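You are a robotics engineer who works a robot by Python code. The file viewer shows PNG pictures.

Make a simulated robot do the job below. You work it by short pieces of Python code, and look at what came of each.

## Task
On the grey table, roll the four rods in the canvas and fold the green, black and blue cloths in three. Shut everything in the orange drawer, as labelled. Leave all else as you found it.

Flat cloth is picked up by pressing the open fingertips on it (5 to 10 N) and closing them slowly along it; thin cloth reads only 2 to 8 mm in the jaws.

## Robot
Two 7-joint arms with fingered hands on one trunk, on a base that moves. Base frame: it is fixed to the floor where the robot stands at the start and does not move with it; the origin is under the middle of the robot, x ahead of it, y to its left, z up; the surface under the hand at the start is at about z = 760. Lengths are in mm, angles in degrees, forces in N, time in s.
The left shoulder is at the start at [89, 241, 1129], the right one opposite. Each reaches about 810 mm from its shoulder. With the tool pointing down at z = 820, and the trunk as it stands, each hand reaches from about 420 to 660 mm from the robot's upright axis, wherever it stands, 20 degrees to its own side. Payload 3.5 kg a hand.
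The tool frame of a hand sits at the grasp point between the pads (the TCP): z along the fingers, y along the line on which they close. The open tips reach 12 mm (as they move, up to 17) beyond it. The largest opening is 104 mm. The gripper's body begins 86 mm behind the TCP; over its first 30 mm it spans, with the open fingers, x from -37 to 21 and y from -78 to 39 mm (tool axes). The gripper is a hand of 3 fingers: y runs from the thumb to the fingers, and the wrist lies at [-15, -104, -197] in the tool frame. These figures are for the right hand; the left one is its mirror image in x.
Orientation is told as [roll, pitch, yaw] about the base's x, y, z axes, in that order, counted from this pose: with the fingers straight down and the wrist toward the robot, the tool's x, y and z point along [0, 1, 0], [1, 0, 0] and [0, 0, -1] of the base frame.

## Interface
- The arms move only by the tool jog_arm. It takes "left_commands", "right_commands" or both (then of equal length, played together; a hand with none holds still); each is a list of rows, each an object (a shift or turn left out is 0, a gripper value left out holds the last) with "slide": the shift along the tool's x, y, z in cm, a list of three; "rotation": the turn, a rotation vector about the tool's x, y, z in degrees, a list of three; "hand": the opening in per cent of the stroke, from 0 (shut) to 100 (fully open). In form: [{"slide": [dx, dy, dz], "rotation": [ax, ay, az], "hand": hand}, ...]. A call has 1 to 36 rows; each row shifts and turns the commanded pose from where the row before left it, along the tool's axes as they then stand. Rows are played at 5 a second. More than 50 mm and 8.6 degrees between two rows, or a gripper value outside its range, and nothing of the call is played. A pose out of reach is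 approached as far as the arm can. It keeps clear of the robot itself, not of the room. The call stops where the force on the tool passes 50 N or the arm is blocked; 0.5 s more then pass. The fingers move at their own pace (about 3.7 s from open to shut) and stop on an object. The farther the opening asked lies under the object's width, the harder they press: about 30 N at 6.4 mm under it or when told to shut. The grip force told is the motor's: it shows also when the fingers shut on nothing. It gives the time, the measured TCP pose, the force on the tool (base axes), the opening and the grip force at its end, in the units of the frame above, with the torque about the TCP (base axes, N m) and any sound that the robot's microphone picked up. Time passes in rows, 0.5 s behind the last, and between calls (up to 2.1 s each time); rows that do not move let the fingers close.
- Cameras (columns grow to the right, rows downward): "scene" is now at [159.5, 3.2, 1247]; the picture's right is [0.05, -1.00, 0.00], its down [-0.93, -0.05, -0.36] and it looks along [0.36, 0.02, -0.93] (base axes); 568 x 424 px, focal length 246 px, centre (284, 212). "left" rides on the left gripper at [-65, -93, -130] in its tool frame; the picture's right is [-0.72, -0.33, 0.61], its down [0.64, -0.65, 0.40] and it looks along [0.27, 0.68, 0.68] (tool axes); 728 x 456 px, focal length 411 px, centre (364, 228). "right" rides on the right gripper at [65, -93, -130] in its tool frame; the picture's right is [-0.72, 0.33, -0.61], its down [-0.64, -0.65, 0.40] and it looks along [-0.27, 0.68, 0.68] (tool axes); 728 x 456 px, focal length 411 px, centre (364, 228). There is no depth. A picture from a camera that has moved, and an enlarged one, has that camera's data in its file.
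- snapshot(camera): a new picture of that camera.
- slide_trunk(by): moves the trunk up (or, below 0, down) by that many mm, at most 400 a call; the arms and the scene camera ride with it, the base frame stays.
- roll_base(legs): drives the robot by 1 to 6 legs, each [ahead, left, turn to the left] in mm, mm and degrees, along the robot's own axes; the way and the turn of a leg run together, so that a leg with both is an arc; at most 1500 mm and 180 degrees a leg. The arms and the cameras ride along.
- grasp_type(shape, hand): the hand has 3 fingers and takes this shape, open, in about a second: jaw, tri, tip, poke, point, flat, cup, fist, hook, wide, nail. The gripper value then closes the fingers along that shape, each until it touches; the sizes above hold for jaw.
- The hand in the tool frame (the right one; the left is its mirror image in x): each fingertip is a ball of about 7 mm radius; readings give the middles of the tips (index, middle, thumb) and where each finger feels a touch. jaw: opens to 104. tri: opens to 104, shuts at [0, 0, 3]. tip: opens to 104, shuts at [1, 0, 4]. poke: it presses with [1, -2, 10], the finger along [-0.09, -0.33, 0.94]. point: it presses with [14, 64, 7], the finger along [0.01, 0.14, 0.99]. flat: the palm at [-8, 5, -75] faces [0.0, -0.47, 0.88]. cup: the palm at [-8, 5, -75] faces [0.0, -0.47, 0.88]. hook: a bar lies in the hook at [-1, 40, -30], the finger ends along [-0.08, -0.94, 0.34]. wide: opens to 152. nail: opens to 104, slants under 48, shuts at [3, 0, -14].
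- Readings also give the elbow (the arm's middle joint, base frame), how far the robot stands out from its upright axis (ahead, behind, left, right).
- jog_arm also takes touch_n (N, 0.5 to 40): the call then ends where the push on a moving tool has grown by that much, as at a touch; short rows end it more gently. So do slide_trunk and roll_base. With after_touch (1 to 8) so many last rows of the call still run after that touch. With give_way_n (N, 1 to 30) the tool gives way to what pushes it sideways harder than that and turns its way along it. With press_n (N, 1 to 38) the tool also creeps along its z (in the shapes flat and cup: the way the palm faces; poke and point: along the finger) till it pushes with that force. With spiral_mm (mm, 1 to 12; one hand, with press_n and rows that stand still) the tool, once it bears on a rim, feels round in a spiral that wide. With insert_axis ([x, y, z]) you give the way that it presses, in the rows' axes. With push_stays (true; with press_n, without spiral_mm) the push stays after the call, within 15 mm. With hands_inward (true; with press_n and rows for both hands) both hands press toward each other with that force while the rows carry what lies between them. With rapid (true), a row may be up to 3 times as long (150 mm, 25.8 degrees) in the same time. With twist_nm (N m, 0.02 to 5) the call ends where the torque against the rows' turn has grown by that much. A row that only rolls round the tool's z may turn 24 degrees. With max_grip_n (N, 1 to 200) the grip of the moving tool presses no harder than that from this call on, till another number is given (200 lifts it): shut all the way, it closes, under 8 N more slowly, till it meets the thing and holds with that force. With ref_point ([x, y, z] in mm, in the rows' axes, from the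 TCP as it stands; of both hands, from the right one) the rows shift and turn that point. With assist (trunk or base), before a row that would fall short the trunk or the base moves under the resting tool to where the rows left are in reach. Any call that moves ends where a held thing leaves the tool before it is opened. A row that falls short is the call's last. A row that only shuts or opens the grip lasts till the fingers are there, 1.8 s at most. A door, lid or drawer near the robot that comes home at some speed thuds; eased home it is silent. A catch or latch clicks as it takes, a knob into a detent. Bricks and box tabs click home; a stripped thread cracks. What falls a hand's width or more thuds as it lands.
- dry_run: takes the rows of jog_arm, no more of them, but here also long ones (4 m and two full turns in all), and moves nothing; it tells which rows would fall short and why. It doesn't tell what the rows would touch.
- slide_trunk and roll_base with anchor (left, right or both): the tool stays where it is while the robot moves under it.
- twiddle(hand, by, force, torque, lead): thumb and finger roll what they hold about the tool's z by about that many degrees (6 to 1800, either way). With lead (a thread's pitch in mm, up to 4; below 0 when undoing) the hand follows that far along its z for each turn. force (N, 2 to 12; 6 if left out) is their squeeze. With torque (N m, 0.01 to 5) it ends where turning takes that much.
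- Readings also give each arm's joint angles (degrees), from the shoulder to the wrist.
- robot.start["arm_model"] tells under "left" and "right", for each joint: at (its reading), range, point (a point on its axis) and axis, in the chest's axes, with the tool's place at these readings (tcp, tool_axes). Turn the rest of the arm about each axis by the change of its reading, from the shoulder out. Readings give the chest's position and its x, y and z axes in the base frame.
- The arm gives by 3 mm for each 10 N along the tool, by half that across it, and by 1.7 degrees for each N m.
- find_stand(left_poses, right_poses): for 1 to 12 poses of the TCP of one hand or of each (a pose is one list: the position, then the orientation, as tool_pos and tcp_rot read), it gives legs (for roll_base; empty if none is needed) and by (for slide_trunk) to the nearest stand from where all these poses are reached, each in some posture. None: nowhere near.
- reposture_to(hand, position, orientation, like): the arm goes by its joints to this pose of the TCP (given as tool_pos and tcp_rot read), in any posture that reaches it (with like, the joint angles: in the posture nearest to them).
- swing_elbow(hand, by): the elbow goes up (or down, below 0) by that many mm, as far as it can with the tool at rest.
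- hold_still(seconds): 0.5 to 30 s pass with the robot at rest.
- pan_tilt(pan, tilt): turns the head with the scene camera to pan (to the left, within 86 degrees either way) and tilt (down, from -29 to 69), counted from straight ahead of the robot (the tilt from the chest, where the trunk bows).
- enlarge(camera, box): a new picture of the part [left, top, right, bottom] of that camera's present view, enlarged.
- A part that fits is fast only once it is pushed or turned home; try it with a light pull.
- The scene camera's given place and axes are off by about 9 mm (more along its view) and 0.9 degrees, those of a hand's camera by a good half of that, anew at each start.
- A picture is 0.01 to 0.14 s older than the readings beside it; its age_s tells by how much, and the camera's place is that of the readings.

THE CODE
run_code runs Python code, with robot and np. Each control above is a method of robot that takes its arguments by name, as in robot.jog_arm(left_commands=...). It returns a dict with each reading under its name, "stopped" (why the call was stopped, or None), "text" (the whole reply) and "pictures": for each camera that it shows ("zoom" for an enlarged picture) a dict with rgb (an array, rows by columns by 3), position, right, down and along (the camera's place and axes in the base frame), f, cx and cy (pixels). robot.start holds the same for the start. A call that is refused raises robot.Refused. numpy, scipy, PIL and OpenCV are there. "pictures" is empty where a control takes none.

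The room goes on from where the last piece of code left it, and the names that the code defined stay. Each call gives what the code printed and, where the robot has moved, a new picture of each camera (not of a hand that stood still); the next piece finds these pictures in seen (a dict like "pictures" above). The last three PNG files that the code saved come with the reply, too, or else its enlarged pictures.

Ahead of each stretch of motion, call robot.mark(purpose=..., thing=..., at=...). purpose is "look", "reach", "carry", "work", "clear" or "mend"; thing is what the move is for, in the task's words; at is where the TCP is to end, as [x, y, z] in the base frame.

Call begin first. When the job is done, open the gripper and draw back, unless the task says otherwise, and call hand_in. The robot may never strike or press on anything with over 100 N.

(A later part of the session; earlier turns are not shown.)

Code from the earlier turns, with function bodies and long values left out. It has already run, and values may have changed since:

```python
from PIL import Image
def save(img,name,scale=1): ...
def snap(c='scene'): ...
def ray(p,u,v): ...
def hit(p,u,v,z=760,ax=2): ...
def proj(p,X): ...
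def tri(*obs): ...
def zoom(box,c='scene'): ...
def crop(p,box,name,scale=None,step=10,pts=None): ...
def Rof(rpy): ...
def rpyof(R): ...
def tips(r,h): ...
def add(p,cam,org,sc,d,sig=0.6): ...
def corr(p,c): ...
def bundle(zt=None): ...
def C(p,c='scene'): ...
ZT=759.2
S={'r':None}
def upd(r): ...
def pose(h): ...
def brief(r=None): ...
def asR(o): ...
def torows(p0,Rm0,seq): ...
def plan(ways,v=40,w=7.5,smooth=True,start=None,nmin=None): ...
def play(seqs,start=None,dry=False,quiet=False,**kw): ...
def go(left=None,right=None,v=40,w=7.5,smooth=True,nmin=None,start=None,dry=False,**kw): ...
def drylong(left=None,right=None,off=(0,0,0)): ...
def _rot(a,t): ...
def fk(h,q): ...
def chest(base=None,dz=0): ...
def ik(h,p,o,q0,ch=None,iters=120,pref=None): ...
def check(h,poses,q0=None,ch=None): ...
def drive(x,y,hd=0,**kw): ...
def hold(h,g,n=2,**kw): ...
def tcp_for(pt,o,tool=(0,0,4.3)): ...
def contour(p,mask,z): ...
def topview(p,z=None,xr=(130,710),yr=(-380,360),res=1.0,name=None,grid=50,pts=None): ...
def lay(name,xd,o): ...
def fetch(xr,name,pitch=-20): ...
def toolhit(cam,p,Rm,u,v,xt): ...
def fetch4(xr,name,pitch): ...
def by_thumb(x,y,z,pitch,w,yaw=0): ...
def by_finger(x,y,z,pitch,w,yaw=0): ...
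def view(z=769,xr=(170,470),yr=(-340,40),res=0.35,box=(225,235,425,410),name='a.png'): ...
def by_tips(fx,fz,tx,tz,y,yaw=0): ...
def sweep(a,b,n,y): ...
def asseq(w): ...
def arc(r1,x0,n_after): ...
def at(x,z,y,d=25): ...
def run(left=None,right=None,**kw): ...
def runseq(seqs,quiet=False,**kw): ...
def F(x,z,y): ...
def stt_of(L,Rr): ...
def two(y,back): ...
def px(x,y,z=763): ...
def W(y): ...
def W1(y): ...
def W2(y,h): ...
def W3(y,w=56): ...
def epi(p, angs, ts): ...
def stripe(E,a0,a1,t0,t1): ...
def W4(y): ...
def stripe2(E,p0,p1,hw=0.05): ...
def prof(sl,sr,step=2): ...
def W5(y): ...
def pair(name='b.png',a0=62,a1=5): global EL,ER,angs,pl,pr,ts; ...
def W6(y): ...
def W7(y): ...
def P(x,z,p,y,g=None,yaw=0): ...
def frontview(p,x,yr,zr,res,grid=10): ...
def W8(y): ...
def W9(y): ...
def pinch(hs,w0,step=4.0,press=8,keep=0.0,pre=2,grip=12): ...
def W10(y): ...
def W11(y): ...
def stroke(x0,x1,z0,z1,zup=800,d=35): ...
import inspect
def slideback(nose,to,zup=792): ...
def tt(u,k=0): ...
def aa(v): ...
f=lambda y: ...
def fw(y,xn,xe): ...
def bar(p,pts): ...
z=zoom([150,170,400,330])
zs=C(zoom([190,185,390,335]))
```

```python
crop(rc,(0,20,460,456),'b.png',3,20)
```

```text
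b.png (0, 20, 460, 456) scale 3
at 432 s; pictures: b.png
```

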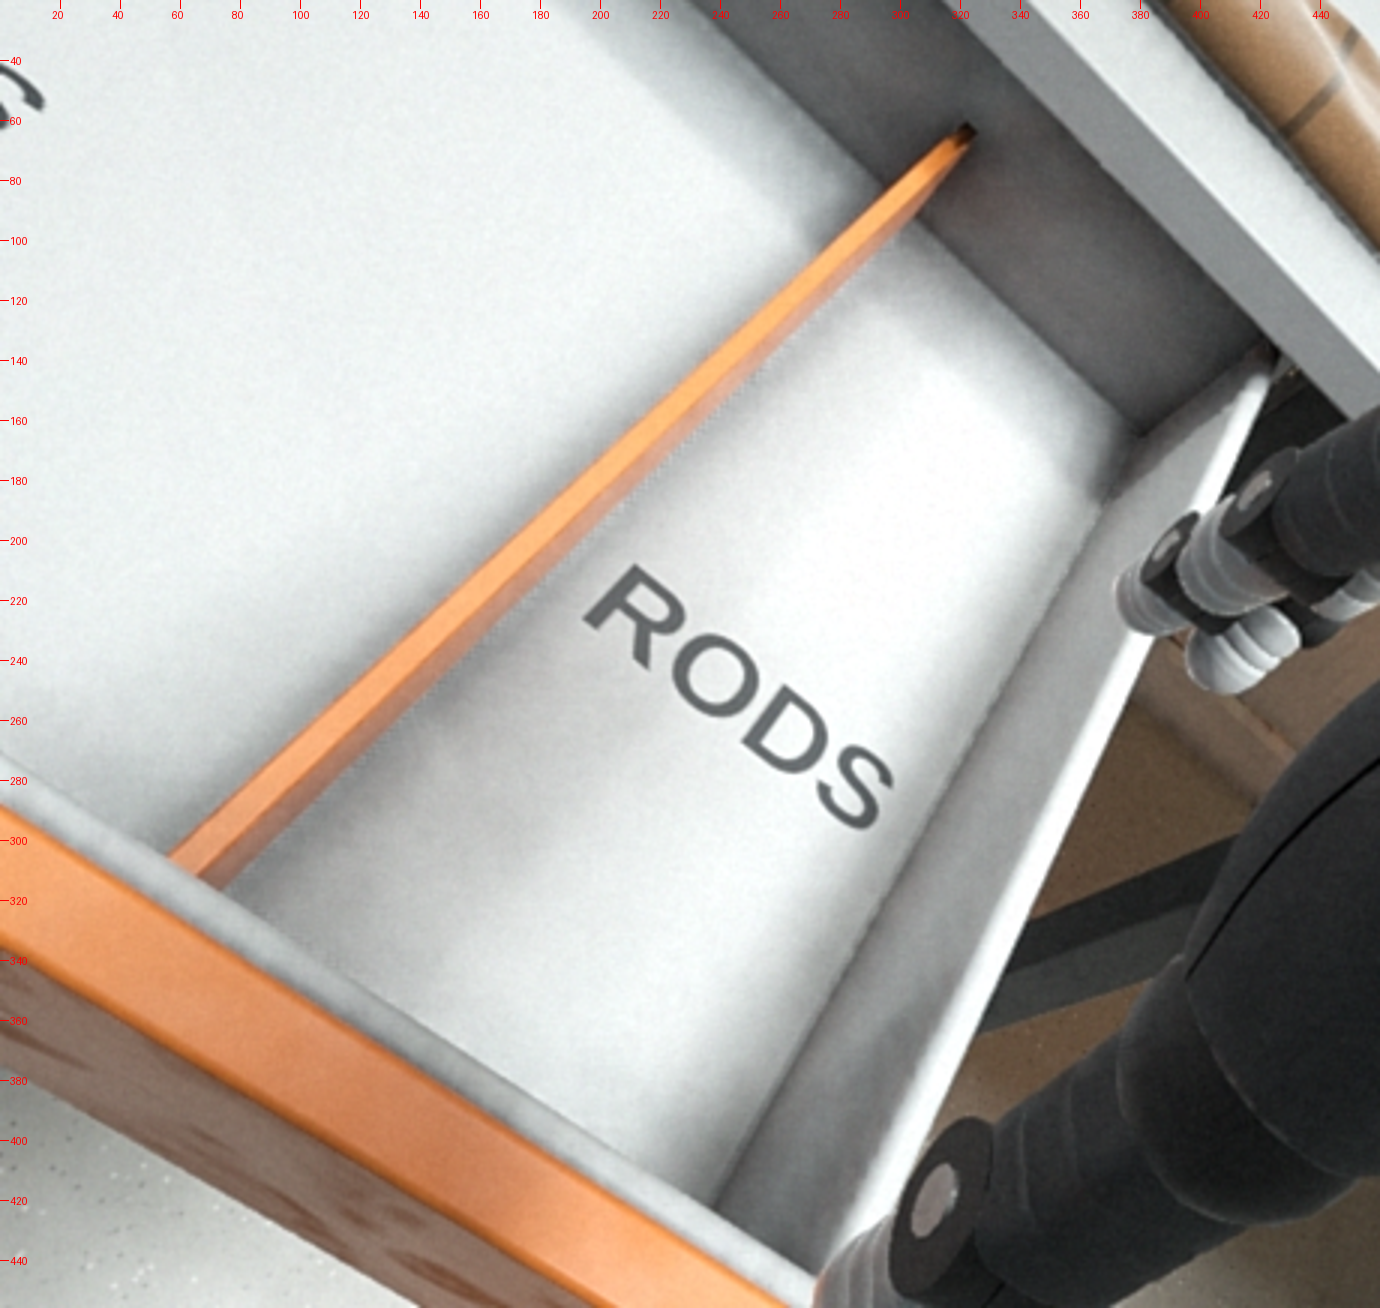

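```python
print('div top back',tri((zs,664/2,125/2),(rc,323,62)))
print('floor corner',tri((zs,859/2,178/2),(rc,381,165.5)))
print('R top-left',tri((zs,708/2,441/2),(rc,211.5,208)))
print('R bot-left',tri((zs,709/2,478/2),(rc,194,227)))
print('D bot-left',tri((zs,806/2,480/2),(rc,247,264)))
print('table corner', hit(zs,1044/2,83/2,ZT))
def line_y(obs):
    M=np.zeros((2,2));b=np.zeros(2)
    for p,u,v in obs:
        o,d=ray(p,u,v);o=o[[0,2]];d=d[[0,2]]/np.linalg.norm(d[[0,2]]);Pm=np.eye(2)-np.outer(d,d);M+=Pm;b+=Pm@o
    return np.linalg.solve(M,b)
print('front top outer',line_y([(zs,800/2,660/2),(rc,60,371)]),'front top inner',line_y([(zs,800/2,631/2),(rc,60,324)]))
zf=632
for z in(630,635,640):
    print(z,[np.round(hit(zs,u/2,v/2,z)) for u,v in[(859,178),(17,172),(945,625),(660,178)]],[np.round(hit(rc,u,v,z)) for u,v in[(381,165.5),(237,423),(74,316),(306,92)]])
for z in (680,690,700): print(z,[np.round(hit(zs,u/2,v/2,z)) for u,v in[(664,125),(696,622)]],[np.round(hit(rc,u,v,z)) for u,v in[(323,62),(61,308)]])
for z in (715,725,735): print(z,[np.round(hit(zs,u/2,v/2,z)) for u,v in[(889,112),(1008,628),(1048,636),(1052,666)]],[np.round(hit(rc,u,v,z)) for u,v in[(422,139),(284,437)]])
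```

```text
div top back (array([ 178.3, -146.1,  699.8]), [array([-0. , -0.1]), array([-0.1,  0. ])])
floor corner (array([ 171.5, -268.1,  661.5]), [array([-0.2, -0. ]), array([0. , 0.1])])
R top-left (array([ -10.6, -162.8,  648. ]), [array([-0. , -0.4]), array([-0.4,  0.4])])
R bot-left (array([ -28.3, -162.7,  639.2]), [array([-0.,  0.]), array([-0., -0.])])
D bot-left (array([ -24.5, -214.5,  634.9]), [array([-0.4, -1.5]), array([-0.9,  1.7])])
table corner [ 151.2 -352.6  759.2]
front top outer [-172.9  735.9] front top inner [-157.6  730.1]
630 [array([ 202., -278.,  630.]), array([204., 273., 630.]), array([-105., -274.,  630.]), array([ 201., -149.,  630.])] [array([ 214., -279.,  630.]), array([-127., -276.,  630.]), array([-126., -146.,  630.]), array([ 216., -150.,  630.])]
635 [array([ 197., -276.,  635.]), array([199., 270., 635.]), array([-107., -273.,  635.]), array([ 196., -148.,  635.])] [array([ 207., -277.,  635.]), array([-128., -274.,  635.]), array([-127., -147.,  635.]), array([ 209., -150.,  635.])]
640 [array([ 192., -275.,  640.]), array([194., 268., 640.]), array([-110., -271.,  640.]), array([ 192., -148.,  640.])] [array([ 201., -275.,  640.]), array([-130., -273.,  640.]), array([-128., -147.,  640.]), array([ 202., -151.,  640.])]
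680 [array([ 199., -148.,  680.]), array([-129., -146.,  680.])] [array([ 210., -144.,  680.]), array([-139., -143.,  680.])]
690 [array([ 188., -147.,  690.]), array([-134., -145.,  690.])] [array([ 194., -145.,  690.]), array([-142., -144.,  690.])]
700 [array([ 178., -146.,  700.]), array([-139., -144.,  700.])] [array([ 178., -146.,  700.]), array([-144., -145.,  700.])]
715 [array([ 174., -278.,  715.]), array([-148., -276.,  715.]), array([-151., -292.,  715.]), array([-165., -290.,  715.])] [array([ 186., -277.,  715.]), array([-142., -276.,  715.])]
725 [array([ 164., -275.,  725.]), array([-153., -272.,  725.]), array([-156., -288.,  725.]), array([-169., -287.,  725.])] [array([ 169., -272.,  725.]), array([-145., -271.,  725.])]
735 [array([ 153., -271.,  735.]), array([-158., -269.,  735.]), array([-161., -284.,  735.]), array([-174., -283.,  735.])] [array([ 152., -268.,  735.]), array([-148., -267.,  735.])]
at 432 s; pictures: none, as the robot has not moved
```

```python
ch=chest([-410,-90,0])
qR=S['r']['right_joint angles']
check('right',[([241,-165,800],[0,0,0]),([241,-165,771],[0,0,0]),([150,-185,830],[0,0,45]),([20,-195,800],[0,0,90]),([0,-203,655],[0,0,90]),([0,-203,655],[0,12,90])],q0=qR,ch=ch)
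print()
qL=S['r']['left_joint angles']
for o in([0,0,0],[0,10,-30],[0,0,-60],[0,-20,-45],[0,-30,-70],[0,20,0]):
    check('left',[([-50,100,760],[0,-40,0]),([-200,200,712],o)],q0=qL,ch=ch)
```

```text
r [ 241 -165  800] [0. 0. 0.] q [ 70.  15. -65.  73.  27. -72.  54.] err 0 0 elb [ -57. -382.  988.] wr [ 137. -180.  997.]
r [ 241 -165  771] [0. 0. 0.] q [ 70.  14. -70.  70.  28. -67.  57.] err 0 0 elb [ -59. -380.  985.] wr [ 137. -180.  968.]
r [ 150 -185  830] [ 0.  0. 45.] q [ 71.  36. -69.  98.  59. -59.  13.] err 0 0 elb [ -89. -487. 1011.] wr [  87. -270. 1027.]
r [  20 -195  800] [ 0.  0. 90.] q [ 63.  45. -68. 110.  84. -62. -36.] err 0 0 elb [-130. -525.  997.] wr [  35. -299.  997.]
r [   0 -203  655] [ 0.  0. 90.] q [ 43.  39. -64.  94.  76. -53. -53.] err 0 0 elb [-174. -500.  926.] wr [  15. -307.  852.]
r [   0 -203  655] [ 0. 12. 90.] q [ 48.  35. -69.  96.  62. -61. -38.] err 0 0 elb [-152. -481.  928.] wr [  15. -264.  870.]

l [-50 100 760] [  0. -40.   0.] q [ -5.  49. -58. 130. -70. -66.  95.] err 0 0 elb [-365.  362.  920.] wr [-257.  115.  844.]
l [-200  200  712] [0. 0. 0.] q [-10.  83. -64. 142. -36. -64. 103.] err 20 3 elb [-333.  445. 1067.] wr [-304.  223.  899.]
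l [-50 100 760] [  0. -40.   0.] q [ -5.  49. -58. 130. -70. -66.  95.] err 0 0 elb [-365.  362.  920.] wr [-257.  115.  844.]
l [-200  200  712] [  0.  10. -30.] q [ -0.  90. -60. 142.  -8. -40.  68.] err 9 1 elb [-312.  451. 1106.] wr [-251.  251.  921.]
l [-50 100 760] [  0. -40.   0.] q [ -5.  49. -58. 130. -70. -66.  95.] err 0 0 elb [-365.  362.  920.] wr [-257.  115.  844.]
l [-200  200  712] [  0.   0. -60.] q [ -5.  96. -56. 134. -24.  -9.  62.] err 0 0 elb [-304.  452. 1134.] wr [-239.  298.  909.]
l [-50 100 760] [  0. -40.   0.] q [ -5.  49. -58. 130. -70. -66.  95.] err 0 0 elb [-365.  362.  920.] wr [-257.  115.  844.]
l [-200  200  712] [  0. -20. -45.] q [  -9.   92.  -67.  124. -109.  -37.  144.] err 0 0 elb [-317.  452. 1112.] wr [-306.  328.  862.]
l [-50 100 760] [  0. -40.   0.] q [ -5.  49. -58. 130. -70. -66.  95.] err 0 0 elb [-365.  362.  920.] wr [-257.  115.  844.]
l [-200  200  712] [  0. -30. -70.] q [  33.   89.  -98.  109. -162.  -44.  170.] err 11 17 elb [-313.  450. 1096.] wr [-250.  382.  832.]
l [-50 100 760] [  0. -40.   0.] q [ -5.  49. -58. 130. -70. -66.  95.] err 0 0 elb [-365.  362.  920.] wr [-257.  115.  844.]
l [-200  200  712] [ 0. 20.  0.] q [  1.  83. -53. 142.  10. -62.  81.] err 28 4 elb [-316.  446. 1068.] wr [-225.  226.  920.]
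at 432 s; pictures: none, as the robot has not moved
```

```python
robot.mark(purpose='clear',thing='orange drawer handle',at=[-230,120,800])
p0=pose('left')[0]
hold('left',34,1)
Lw=[([-232,3,680],[0,-74,0],34),([-238,60,745],[0,-55,0],20),([-225,120,805],[0,-35,0],10)]
Rw=[([-90,-222,818],[0,0,0],None),([-40,-195,820],[0,0,0],None),([15,-165,818],[0,0,0],None)]
r=run(left=Lw,right=Rw,v=[14,30,30])
robot.mark(purpose='reach',thing='canvas roll',at=[240,-165,818])
drive(-412,-90);brief()
zs=view(z=772,xr=(130,430),yr=(-340,40),box=(235,180,425,300))
```

```text
t 436.6 stopped None base [-632.6, -90.3, 0.3] trunk [-229.0, 525.0]
  left [-225.9, 119.6, 805.5] [0.2, -34.9, 0.0] F [-0.4, -0.9, 0.7] w 7.2 g 0.0 q [37.9, 61.2, -88.3, 139.6, -44.3, -80.8, 97.3] el [-470.0, 400.0, 980.0]
  right [14.9, -164.8, 817.9] [0.0, 0.1, 0.0] F [-0.3, 0.1, 0.0] w 97.8 g 0.0 q [62.4, 10.1, -48.9, 76.4, 17.6, -79.4, 44.2] el [-295.0, -361.0, 959.0]
   > left joints allow a turn about the tool's z of: [70.0, -100.0]
   > right joints allow a turn about the tool's z of: [70.0, -80.0]
t 438.5 stopped None base [-418.4, -88.6, 0.6] trunk [-229.0, 525.0]
  left [-12.3, 121.1, 805.0] [0.2, -35.1, 0.2] F [0.4, -1.4, 0.6] w 8.0 g 0.0 q [37.8, 61.1, -88.4, 139.4, -44.6, -80.9, 97.4] el [-257.0, 401.0, 979.0]
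  right [228.4, -163.0, 817.5] [0.0, 0.0, 0.1] F [0.1, -0.2, 0.1] w 97.8 g 0.0 q [62.3, 10.2, -49.0, 76.7, 17.5, -79.3, 44.3] el [-81.0, -360.0, 958.0]
at 438 s; pictures: scene, right, left, a.png
```

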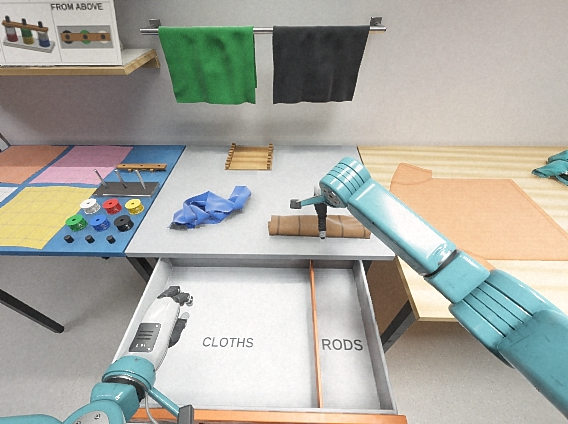

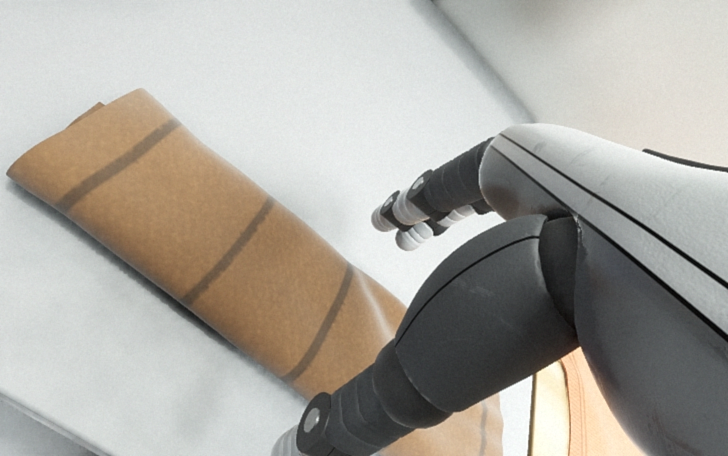

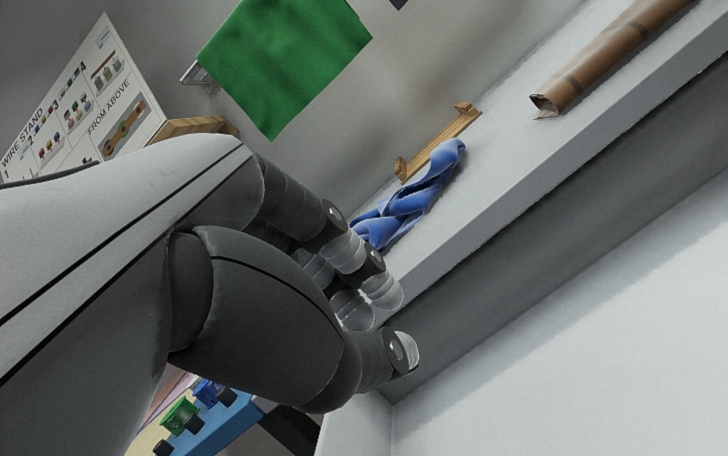

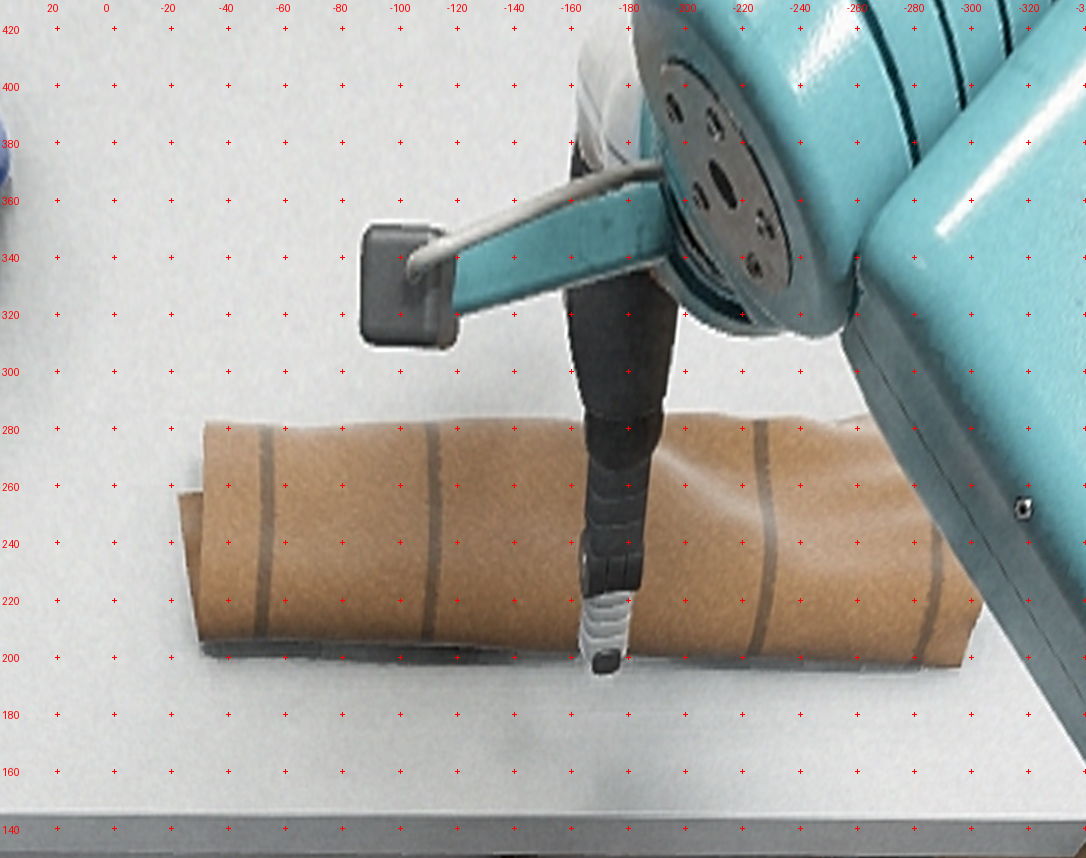

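```python
z=zoom([500,30,660,130],'left');Image.fromarray(z['rgb']).resize((1456,912),Image.BICUBIC).point(lambda v:int(255*(v/255)**0.7)).save('a.png')
zs2=C(zoom([250,245,450,395]));Image.fromarray(zs2['rgb']).resize((1136,848),Image.BICUBIC).save('b.png')
z=zoom([330,90,500,260],'left');Image.fromarray(z['rgb']).point(lambda v:int(255*(v/255)**0.7)).save('c.png')
```

```text
at 438 s; pictures: a.png, b.png, c.png
```

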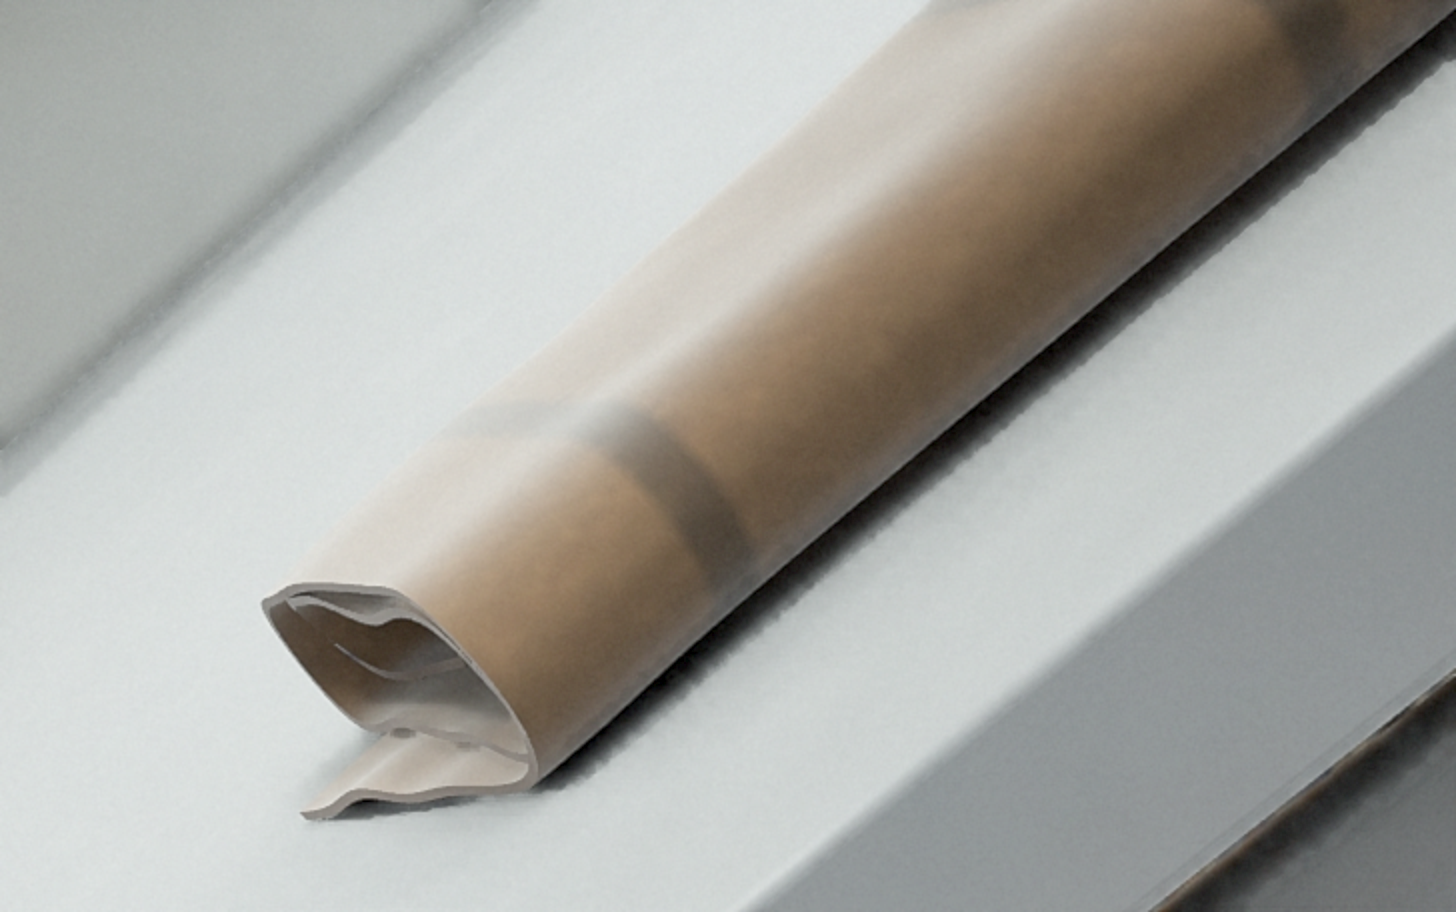

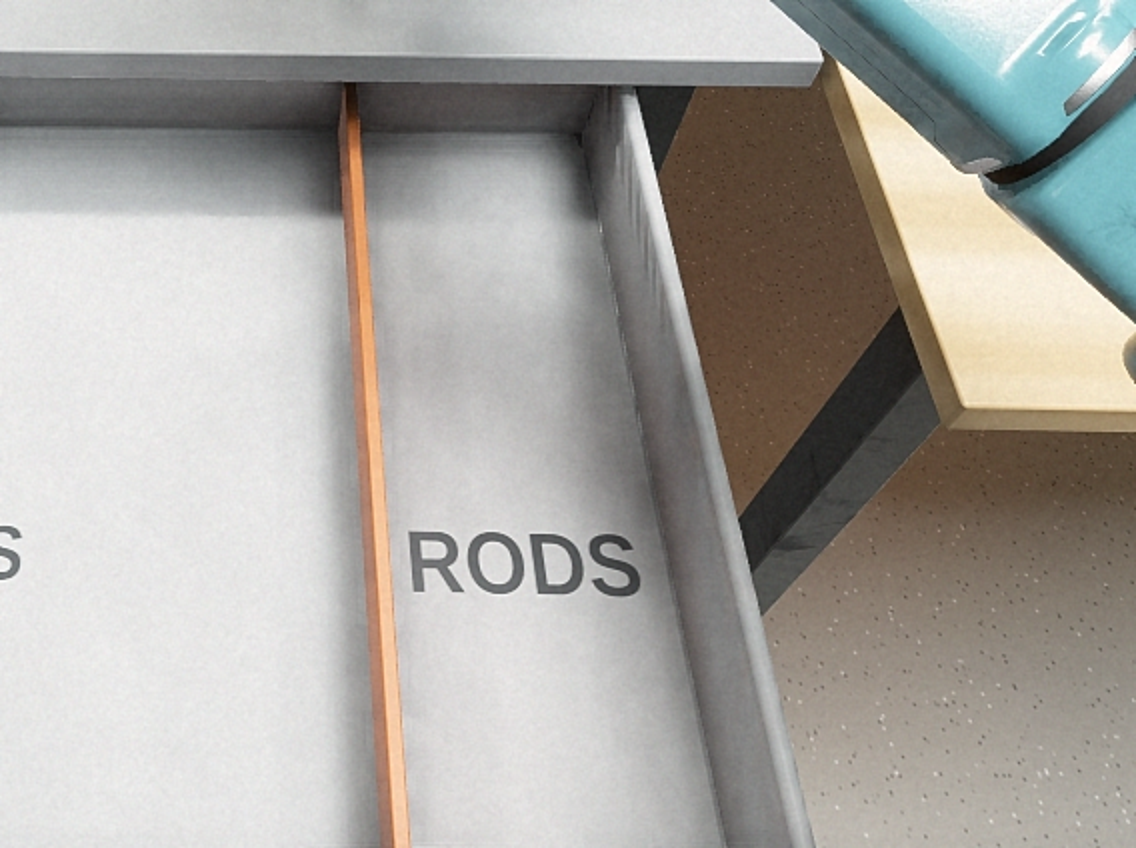

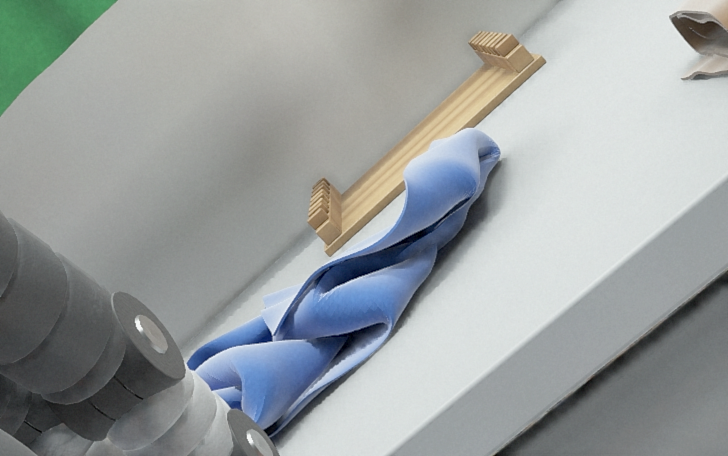

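```python
print('R top-left',tri((zs2,410/2,532/2),(rc,211.5,208)))
print('R bot-left',tri((zs2,415/2,591/2),(rc,194,227)))
print('D bot-left',tri((zs2,540/2,594/2),(rc,247,264)))
print('corner',tri((zs2,580/2,133/2),(rc,381,165.5)))
for z in (630,636,642): print(z,[np.round(hit(zs2,u/2,v/2,z)) for u,v in[(580,133),(724,840),(362,132)]])
print([np.round(hit(zs2,u/2,v/2,690)) for u,v in[(357,130),(408,840)]],[np.round(hit(zs2,u/2,v/2,725)) for u,v in[(622,95),(795,840)]],hit(zs2,400/2,55/2,ZT))
robot.mark(purpose='reach',thing='canvas roll',at=[240,-165,771])
r=go(right=[([239,-165,795],[0,0,0],98),([240,-165,772.0],[0,0,0],98)],v=[14,7],touch_n=6)
print(tips(r,'right'))
```

```text
R top-left (array([ -12.9, -162.8,  652. ]), [array([ 0.2, -0.1]), array([-0.3, -0. ])])
R bot-left (array([ -34.9, -163. ,  650.2]), [array([ 0.2, -0.1]), array([-0.3, -0. ])])
D bot-left (array([ -39. , -211. ,  662.2]), [array([-0.5,  0.2]), array([0.5, 0.2])])
corner (array([ 180.2, -269.1,  654.8]), [array([ 1.1, -0.1]), array([-0.8, -0.5])])
630 [array([ 196., -275.,  630.]), array([-114., -275.,  630.]), array([ 195., -158.,  630.])]
636 [array([ 192., -274.,  636.]), array([-115., -273.,  636.]), array([ 191., -158.,  636.])]
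642 [array([ 188., -272.,  642.]), array([-116., -271.,  642.]), array([ 188., -157.,  642.])]
[array([ 158., -149.,  690.]), array([-125., -148.,  690.])] [array([ 157., -270.,  725.]), array([-128., -269.,  725.])] [ 154.  -162.9  759.2]
t 441.4 stopped None base [-418.2, -88.1, 0.6] trunk [-229.0, 525.0]
  left [-11.9, 121.0, 805.2] [0.2, -35.1, 0.2] F [-0.1, -1.5, 0.4] w 8.0 g 0.1 q [37.8, 61.1, -88.4, 139.4, -44.6, -80.9, 97.4] el [-257.0, 401.0, 979.0]
  right [239.7, -165.5, 771.9] [0.0, 0.0, 0.1] F [0.1, 0.0, -0.2] w 94.6 g 0.0 q [60.4, 8.4, -49.7, 68.2, 15.5, -70.8, 43.7] el [-86.0, -351.0, 949.0]
   > right joints allow a turn about the tool's z of: [50.0, -70.0]
[[ 295.8 -158.9  768. ]
 [ 296.2 -177.3  767.9]
 [ 182.4 -165.6  769.9]]
at 441 s; pictures: scene, right
```

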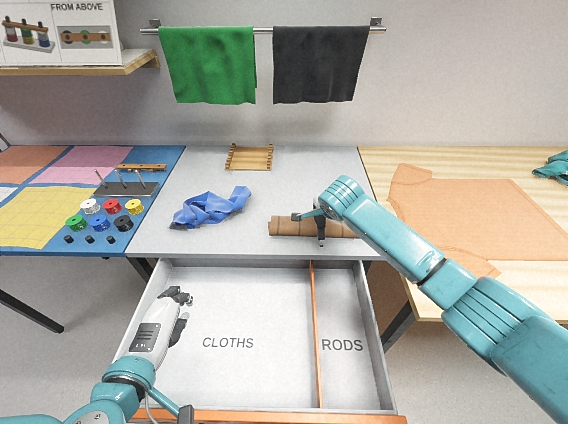

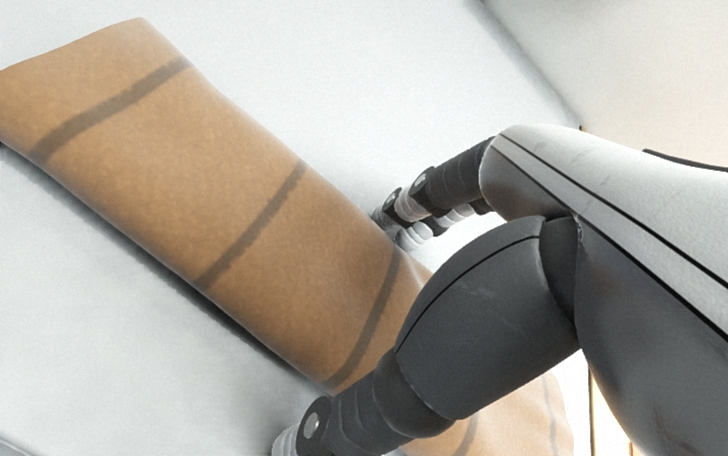

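```python
r=pinch(['right'],95,step=4.5,press=3,keep=0,pre=1,grip=10);brief();print(tips(r,'right'))
z=zoom([480,0,728,155],'left');Image.fromarray(z['rgb']).resize((1456,912),Image.BICUBIC).point(lambda v:int(255*(v/255)**0.7)).save('a.png')
z=zoom([255,180,385,275]);Image.fromarray(z['rgb']).resize((1136,848),Image.BICUBIC).save('b.png')
```

```text
t 447.0 stopped None base [-418.2, -88.1, 0.6] trunk [-229.0, 525.0]
  left [-12.0, 121.1, 805.2] [0.2, -35.1, 0.2] F [0.1, -1.4, 0.0] w 8.0 g 0.0 q [37.8, 61.1, -88.4, 139.4, -44.6, -80.9, 97.4] el [-257.0, 401.0, 979.0]
  right [239.7, -164.7, 771.6] [0.1, 0.0, 0.1] F [0.3, -0.3, 2.9] w 29.8 g 10.1 q [60.3, 8.3, -49.6, 68.0, 15.4, -70.7, 43.6] el [-86.0, -350.0, 949.0]
   > left_mean force: [-0.26, -1.16, 0.35]
   > right_mean force: [0.04, 0.0, 2.99]
   > right_touch: [-, -, [3.6, -23.3, 12.1]]
   > right joints allow a turn about the tool's z of: [50.0, -70.0]
[[ 261.9 -158.3  767.7]
 [ 262.8 -175.   767.4]
 [ 219.8 -164.9  768.6]]
at 447 s; pictures: scene, right, a.png, b.png
```

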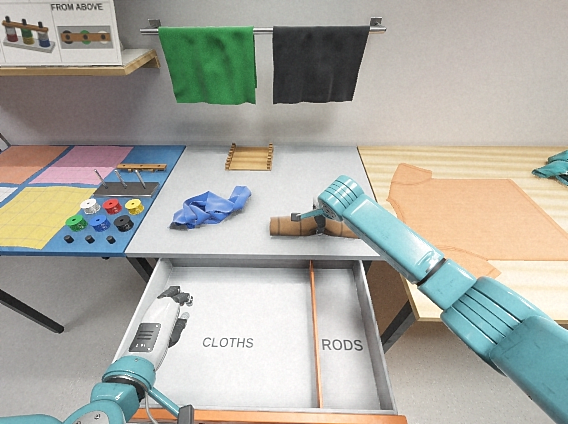

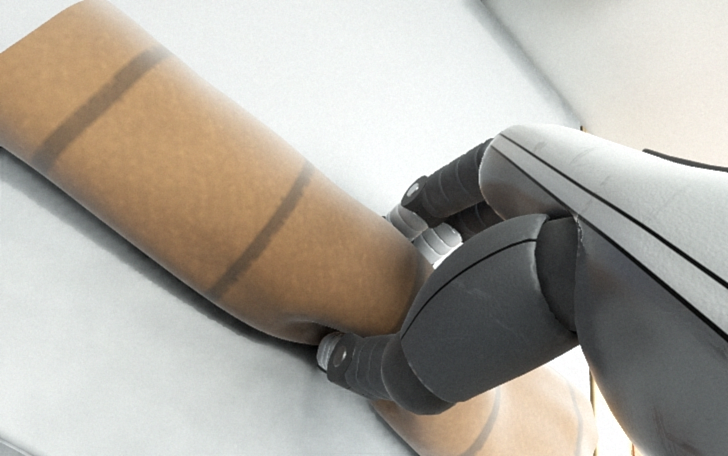

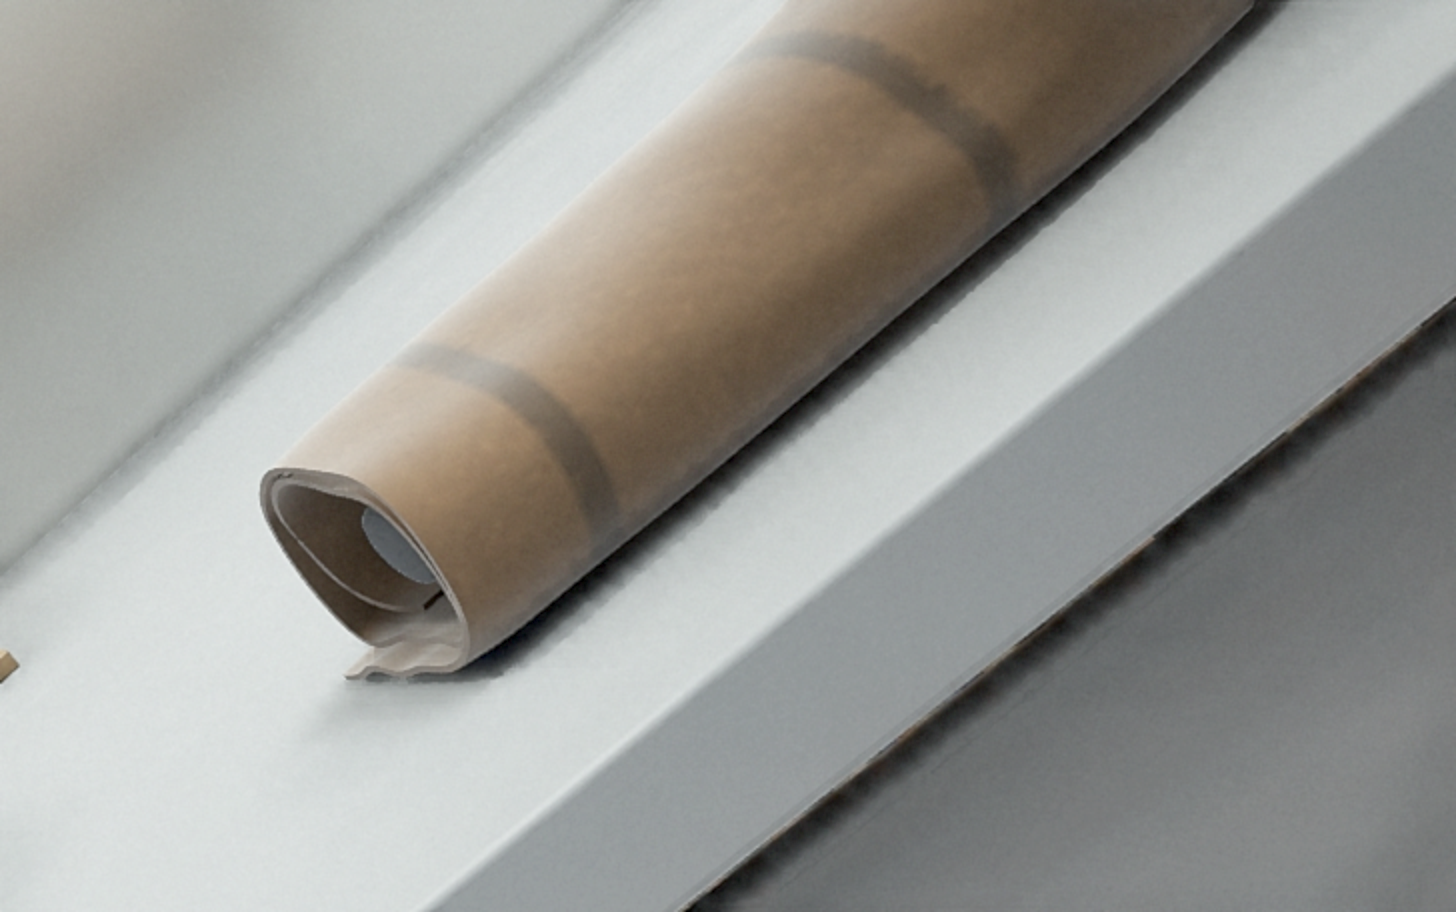

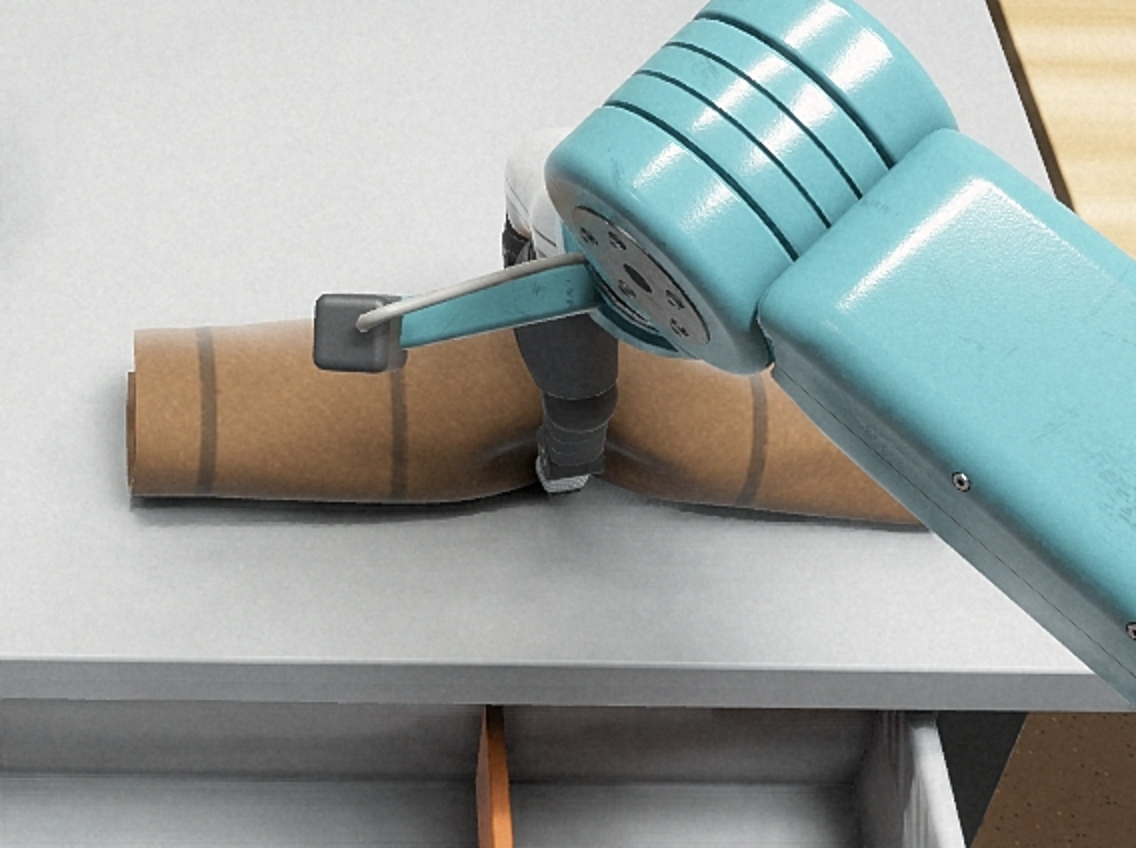

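```python
robot.mark(purpose='carry',thing='canvas roll',at=[0,-203,665])
r=go(right=[([240,-165,780],[0,0,0],None),([236,-167,800],[0,0,0],None)],v=[4,7])
z=zoom([480,0,728,155],'left');Image.fromarray(z['rgb']).resize((1456,912),Image.BICUBIC).point(lambda v:int(255*(v/255)**0.7)).save('a.png')
z=zoom([255,170,385,265]);Image.fromarray(z['rgb']).resize((1136,848),Image.BICUBIC).save('b.png')
```

```text
t 448.6 stopped None base [-418.2, -88.1, 0.6] trunk [-229.0, 525.0]
  left [-11.8, 121.1, 805.1] [0.2, -35.1, 0.2] F [-0.1, -1.2, 0.3] w 8.0 g 0.0 q [37.8, 61.1, -88.4, 139.4, -44.6, -80.9, 97.4] el [-257.0, 401.0, 979.0]
  right [235.4, -167.5, 798.6] [0.0, 0.0, 0.1] F [-0.2, 0.2, -2.5] w 29.4 g 9.9 q [61.2, 9.6, -48.5, 73.2, 16.5, -75.7, 43.3] el [-84.0, -357.0, 953.0]
   > right joints allow a turn about the tool's z of: [60.0, -80.0]
at 449 s; pictures: scene, right, a.png, b.png
```

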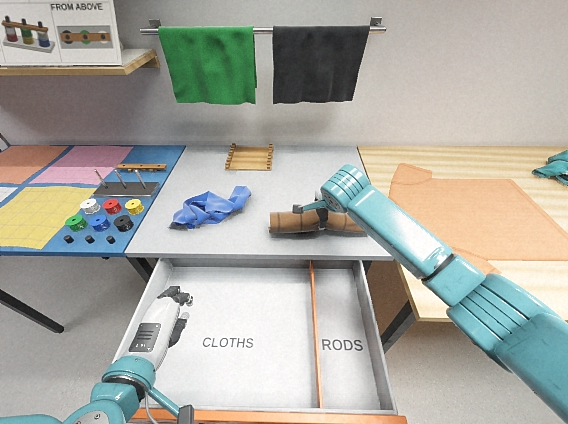

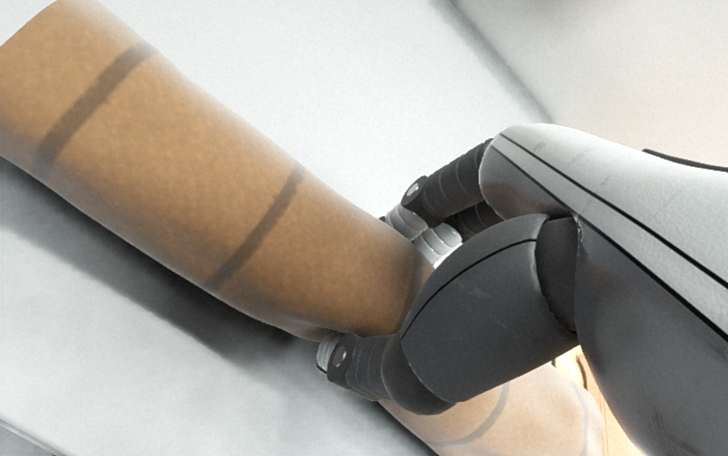

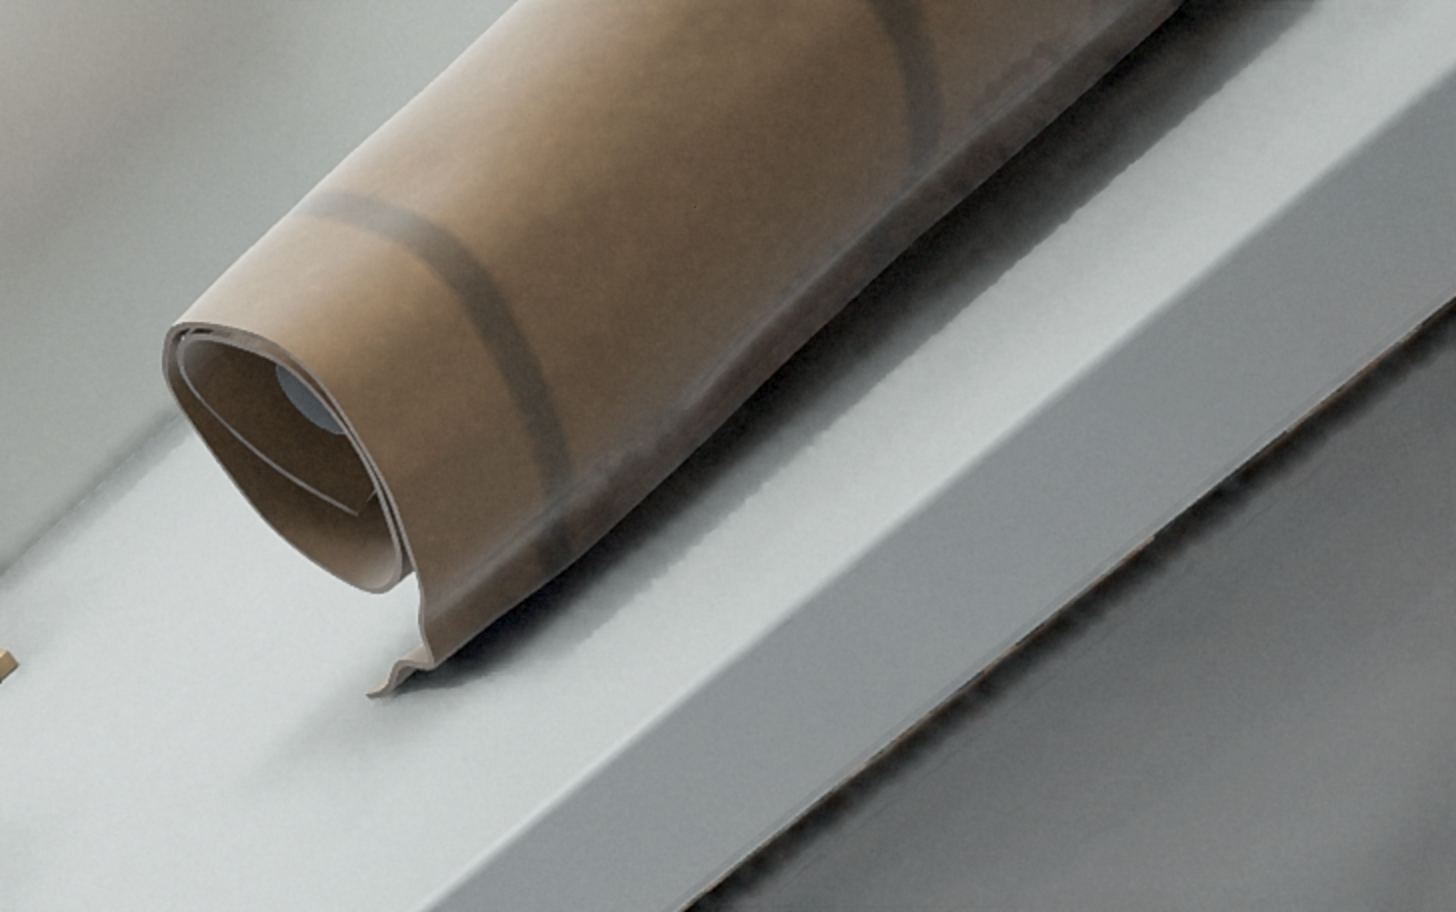

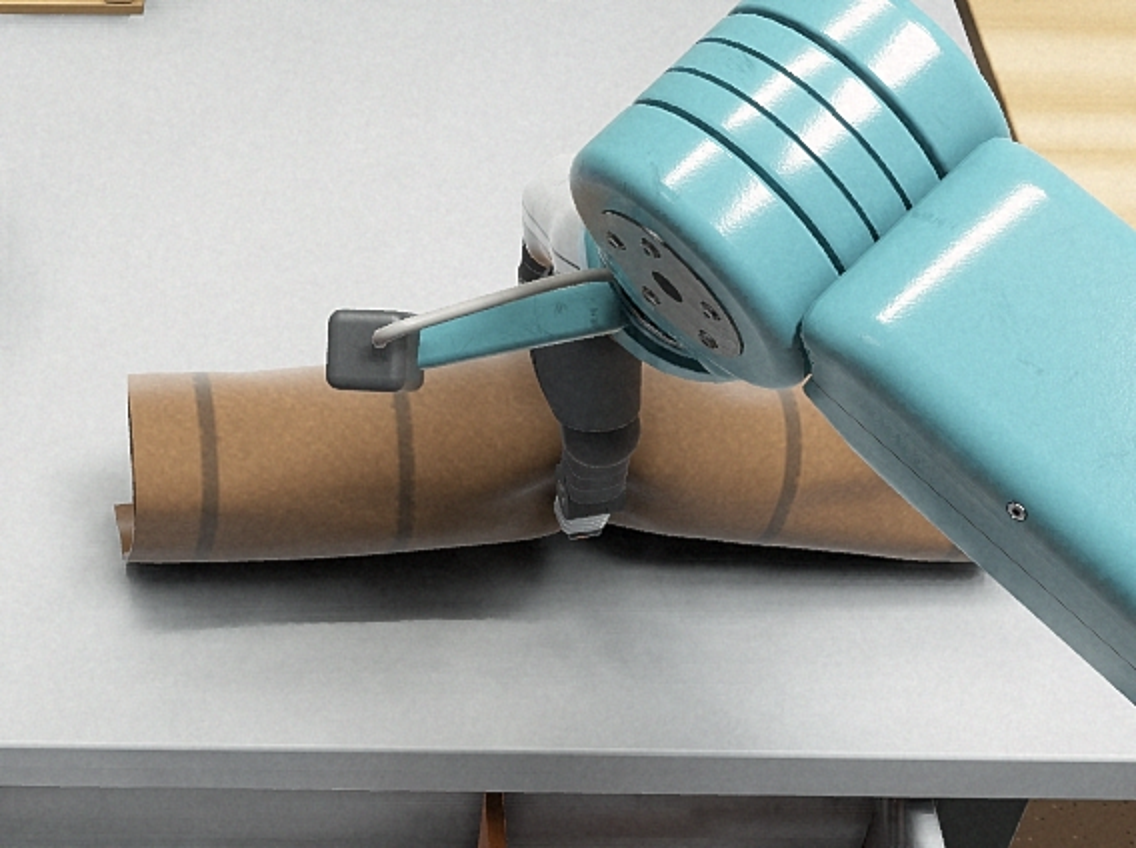

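```python
Rw=[([215,-172,818],[0,0,8],None),([110,-190,818],[0,0,50],None),([20,-198,805],[0,0,86],None),([3,-199,785],[0,0,90],None)]
r=go(right=Rw,v=[10,14,14,8],w=4.5)
zs=C(zoom([250,240,450,424]));Image.fromarray(zs['rgb']).resize((1136,848),Image.BICUBIC).save('b.png')
```

```text
t 454.4 stopped None base [-418.2, -88.1, 0.6] trunk [-229.0, 525.0]
  left [-11.8, 121.1, 805.1] [0.2, -35.1, 0.2] F [-0.4, -0.8, 0.4] w 8.0 g 0.0 q [37.8, 61.0, -88.4, 139.3, -44.6, -80.9, 97.4] el [-257.0, 401.0, 980.0]
  right [3.5, -198.3, 785.1] [0.0, 0.1, 89.6] F [1.4, 1.3, 0.0] w 10.8 g 10.1 q [48.0, 41.2, -51.5, 110.8, 76.4, -70.4, -38.1] el [-166.0, -511.0, 950.0]
   > right_touch: [[7.2, 17.5, -20.6], -, -]
   > right joints allow a turn about the tool's z of: [130.0, -170.0]
at 454 s; pictures: scene, right, b.png
```

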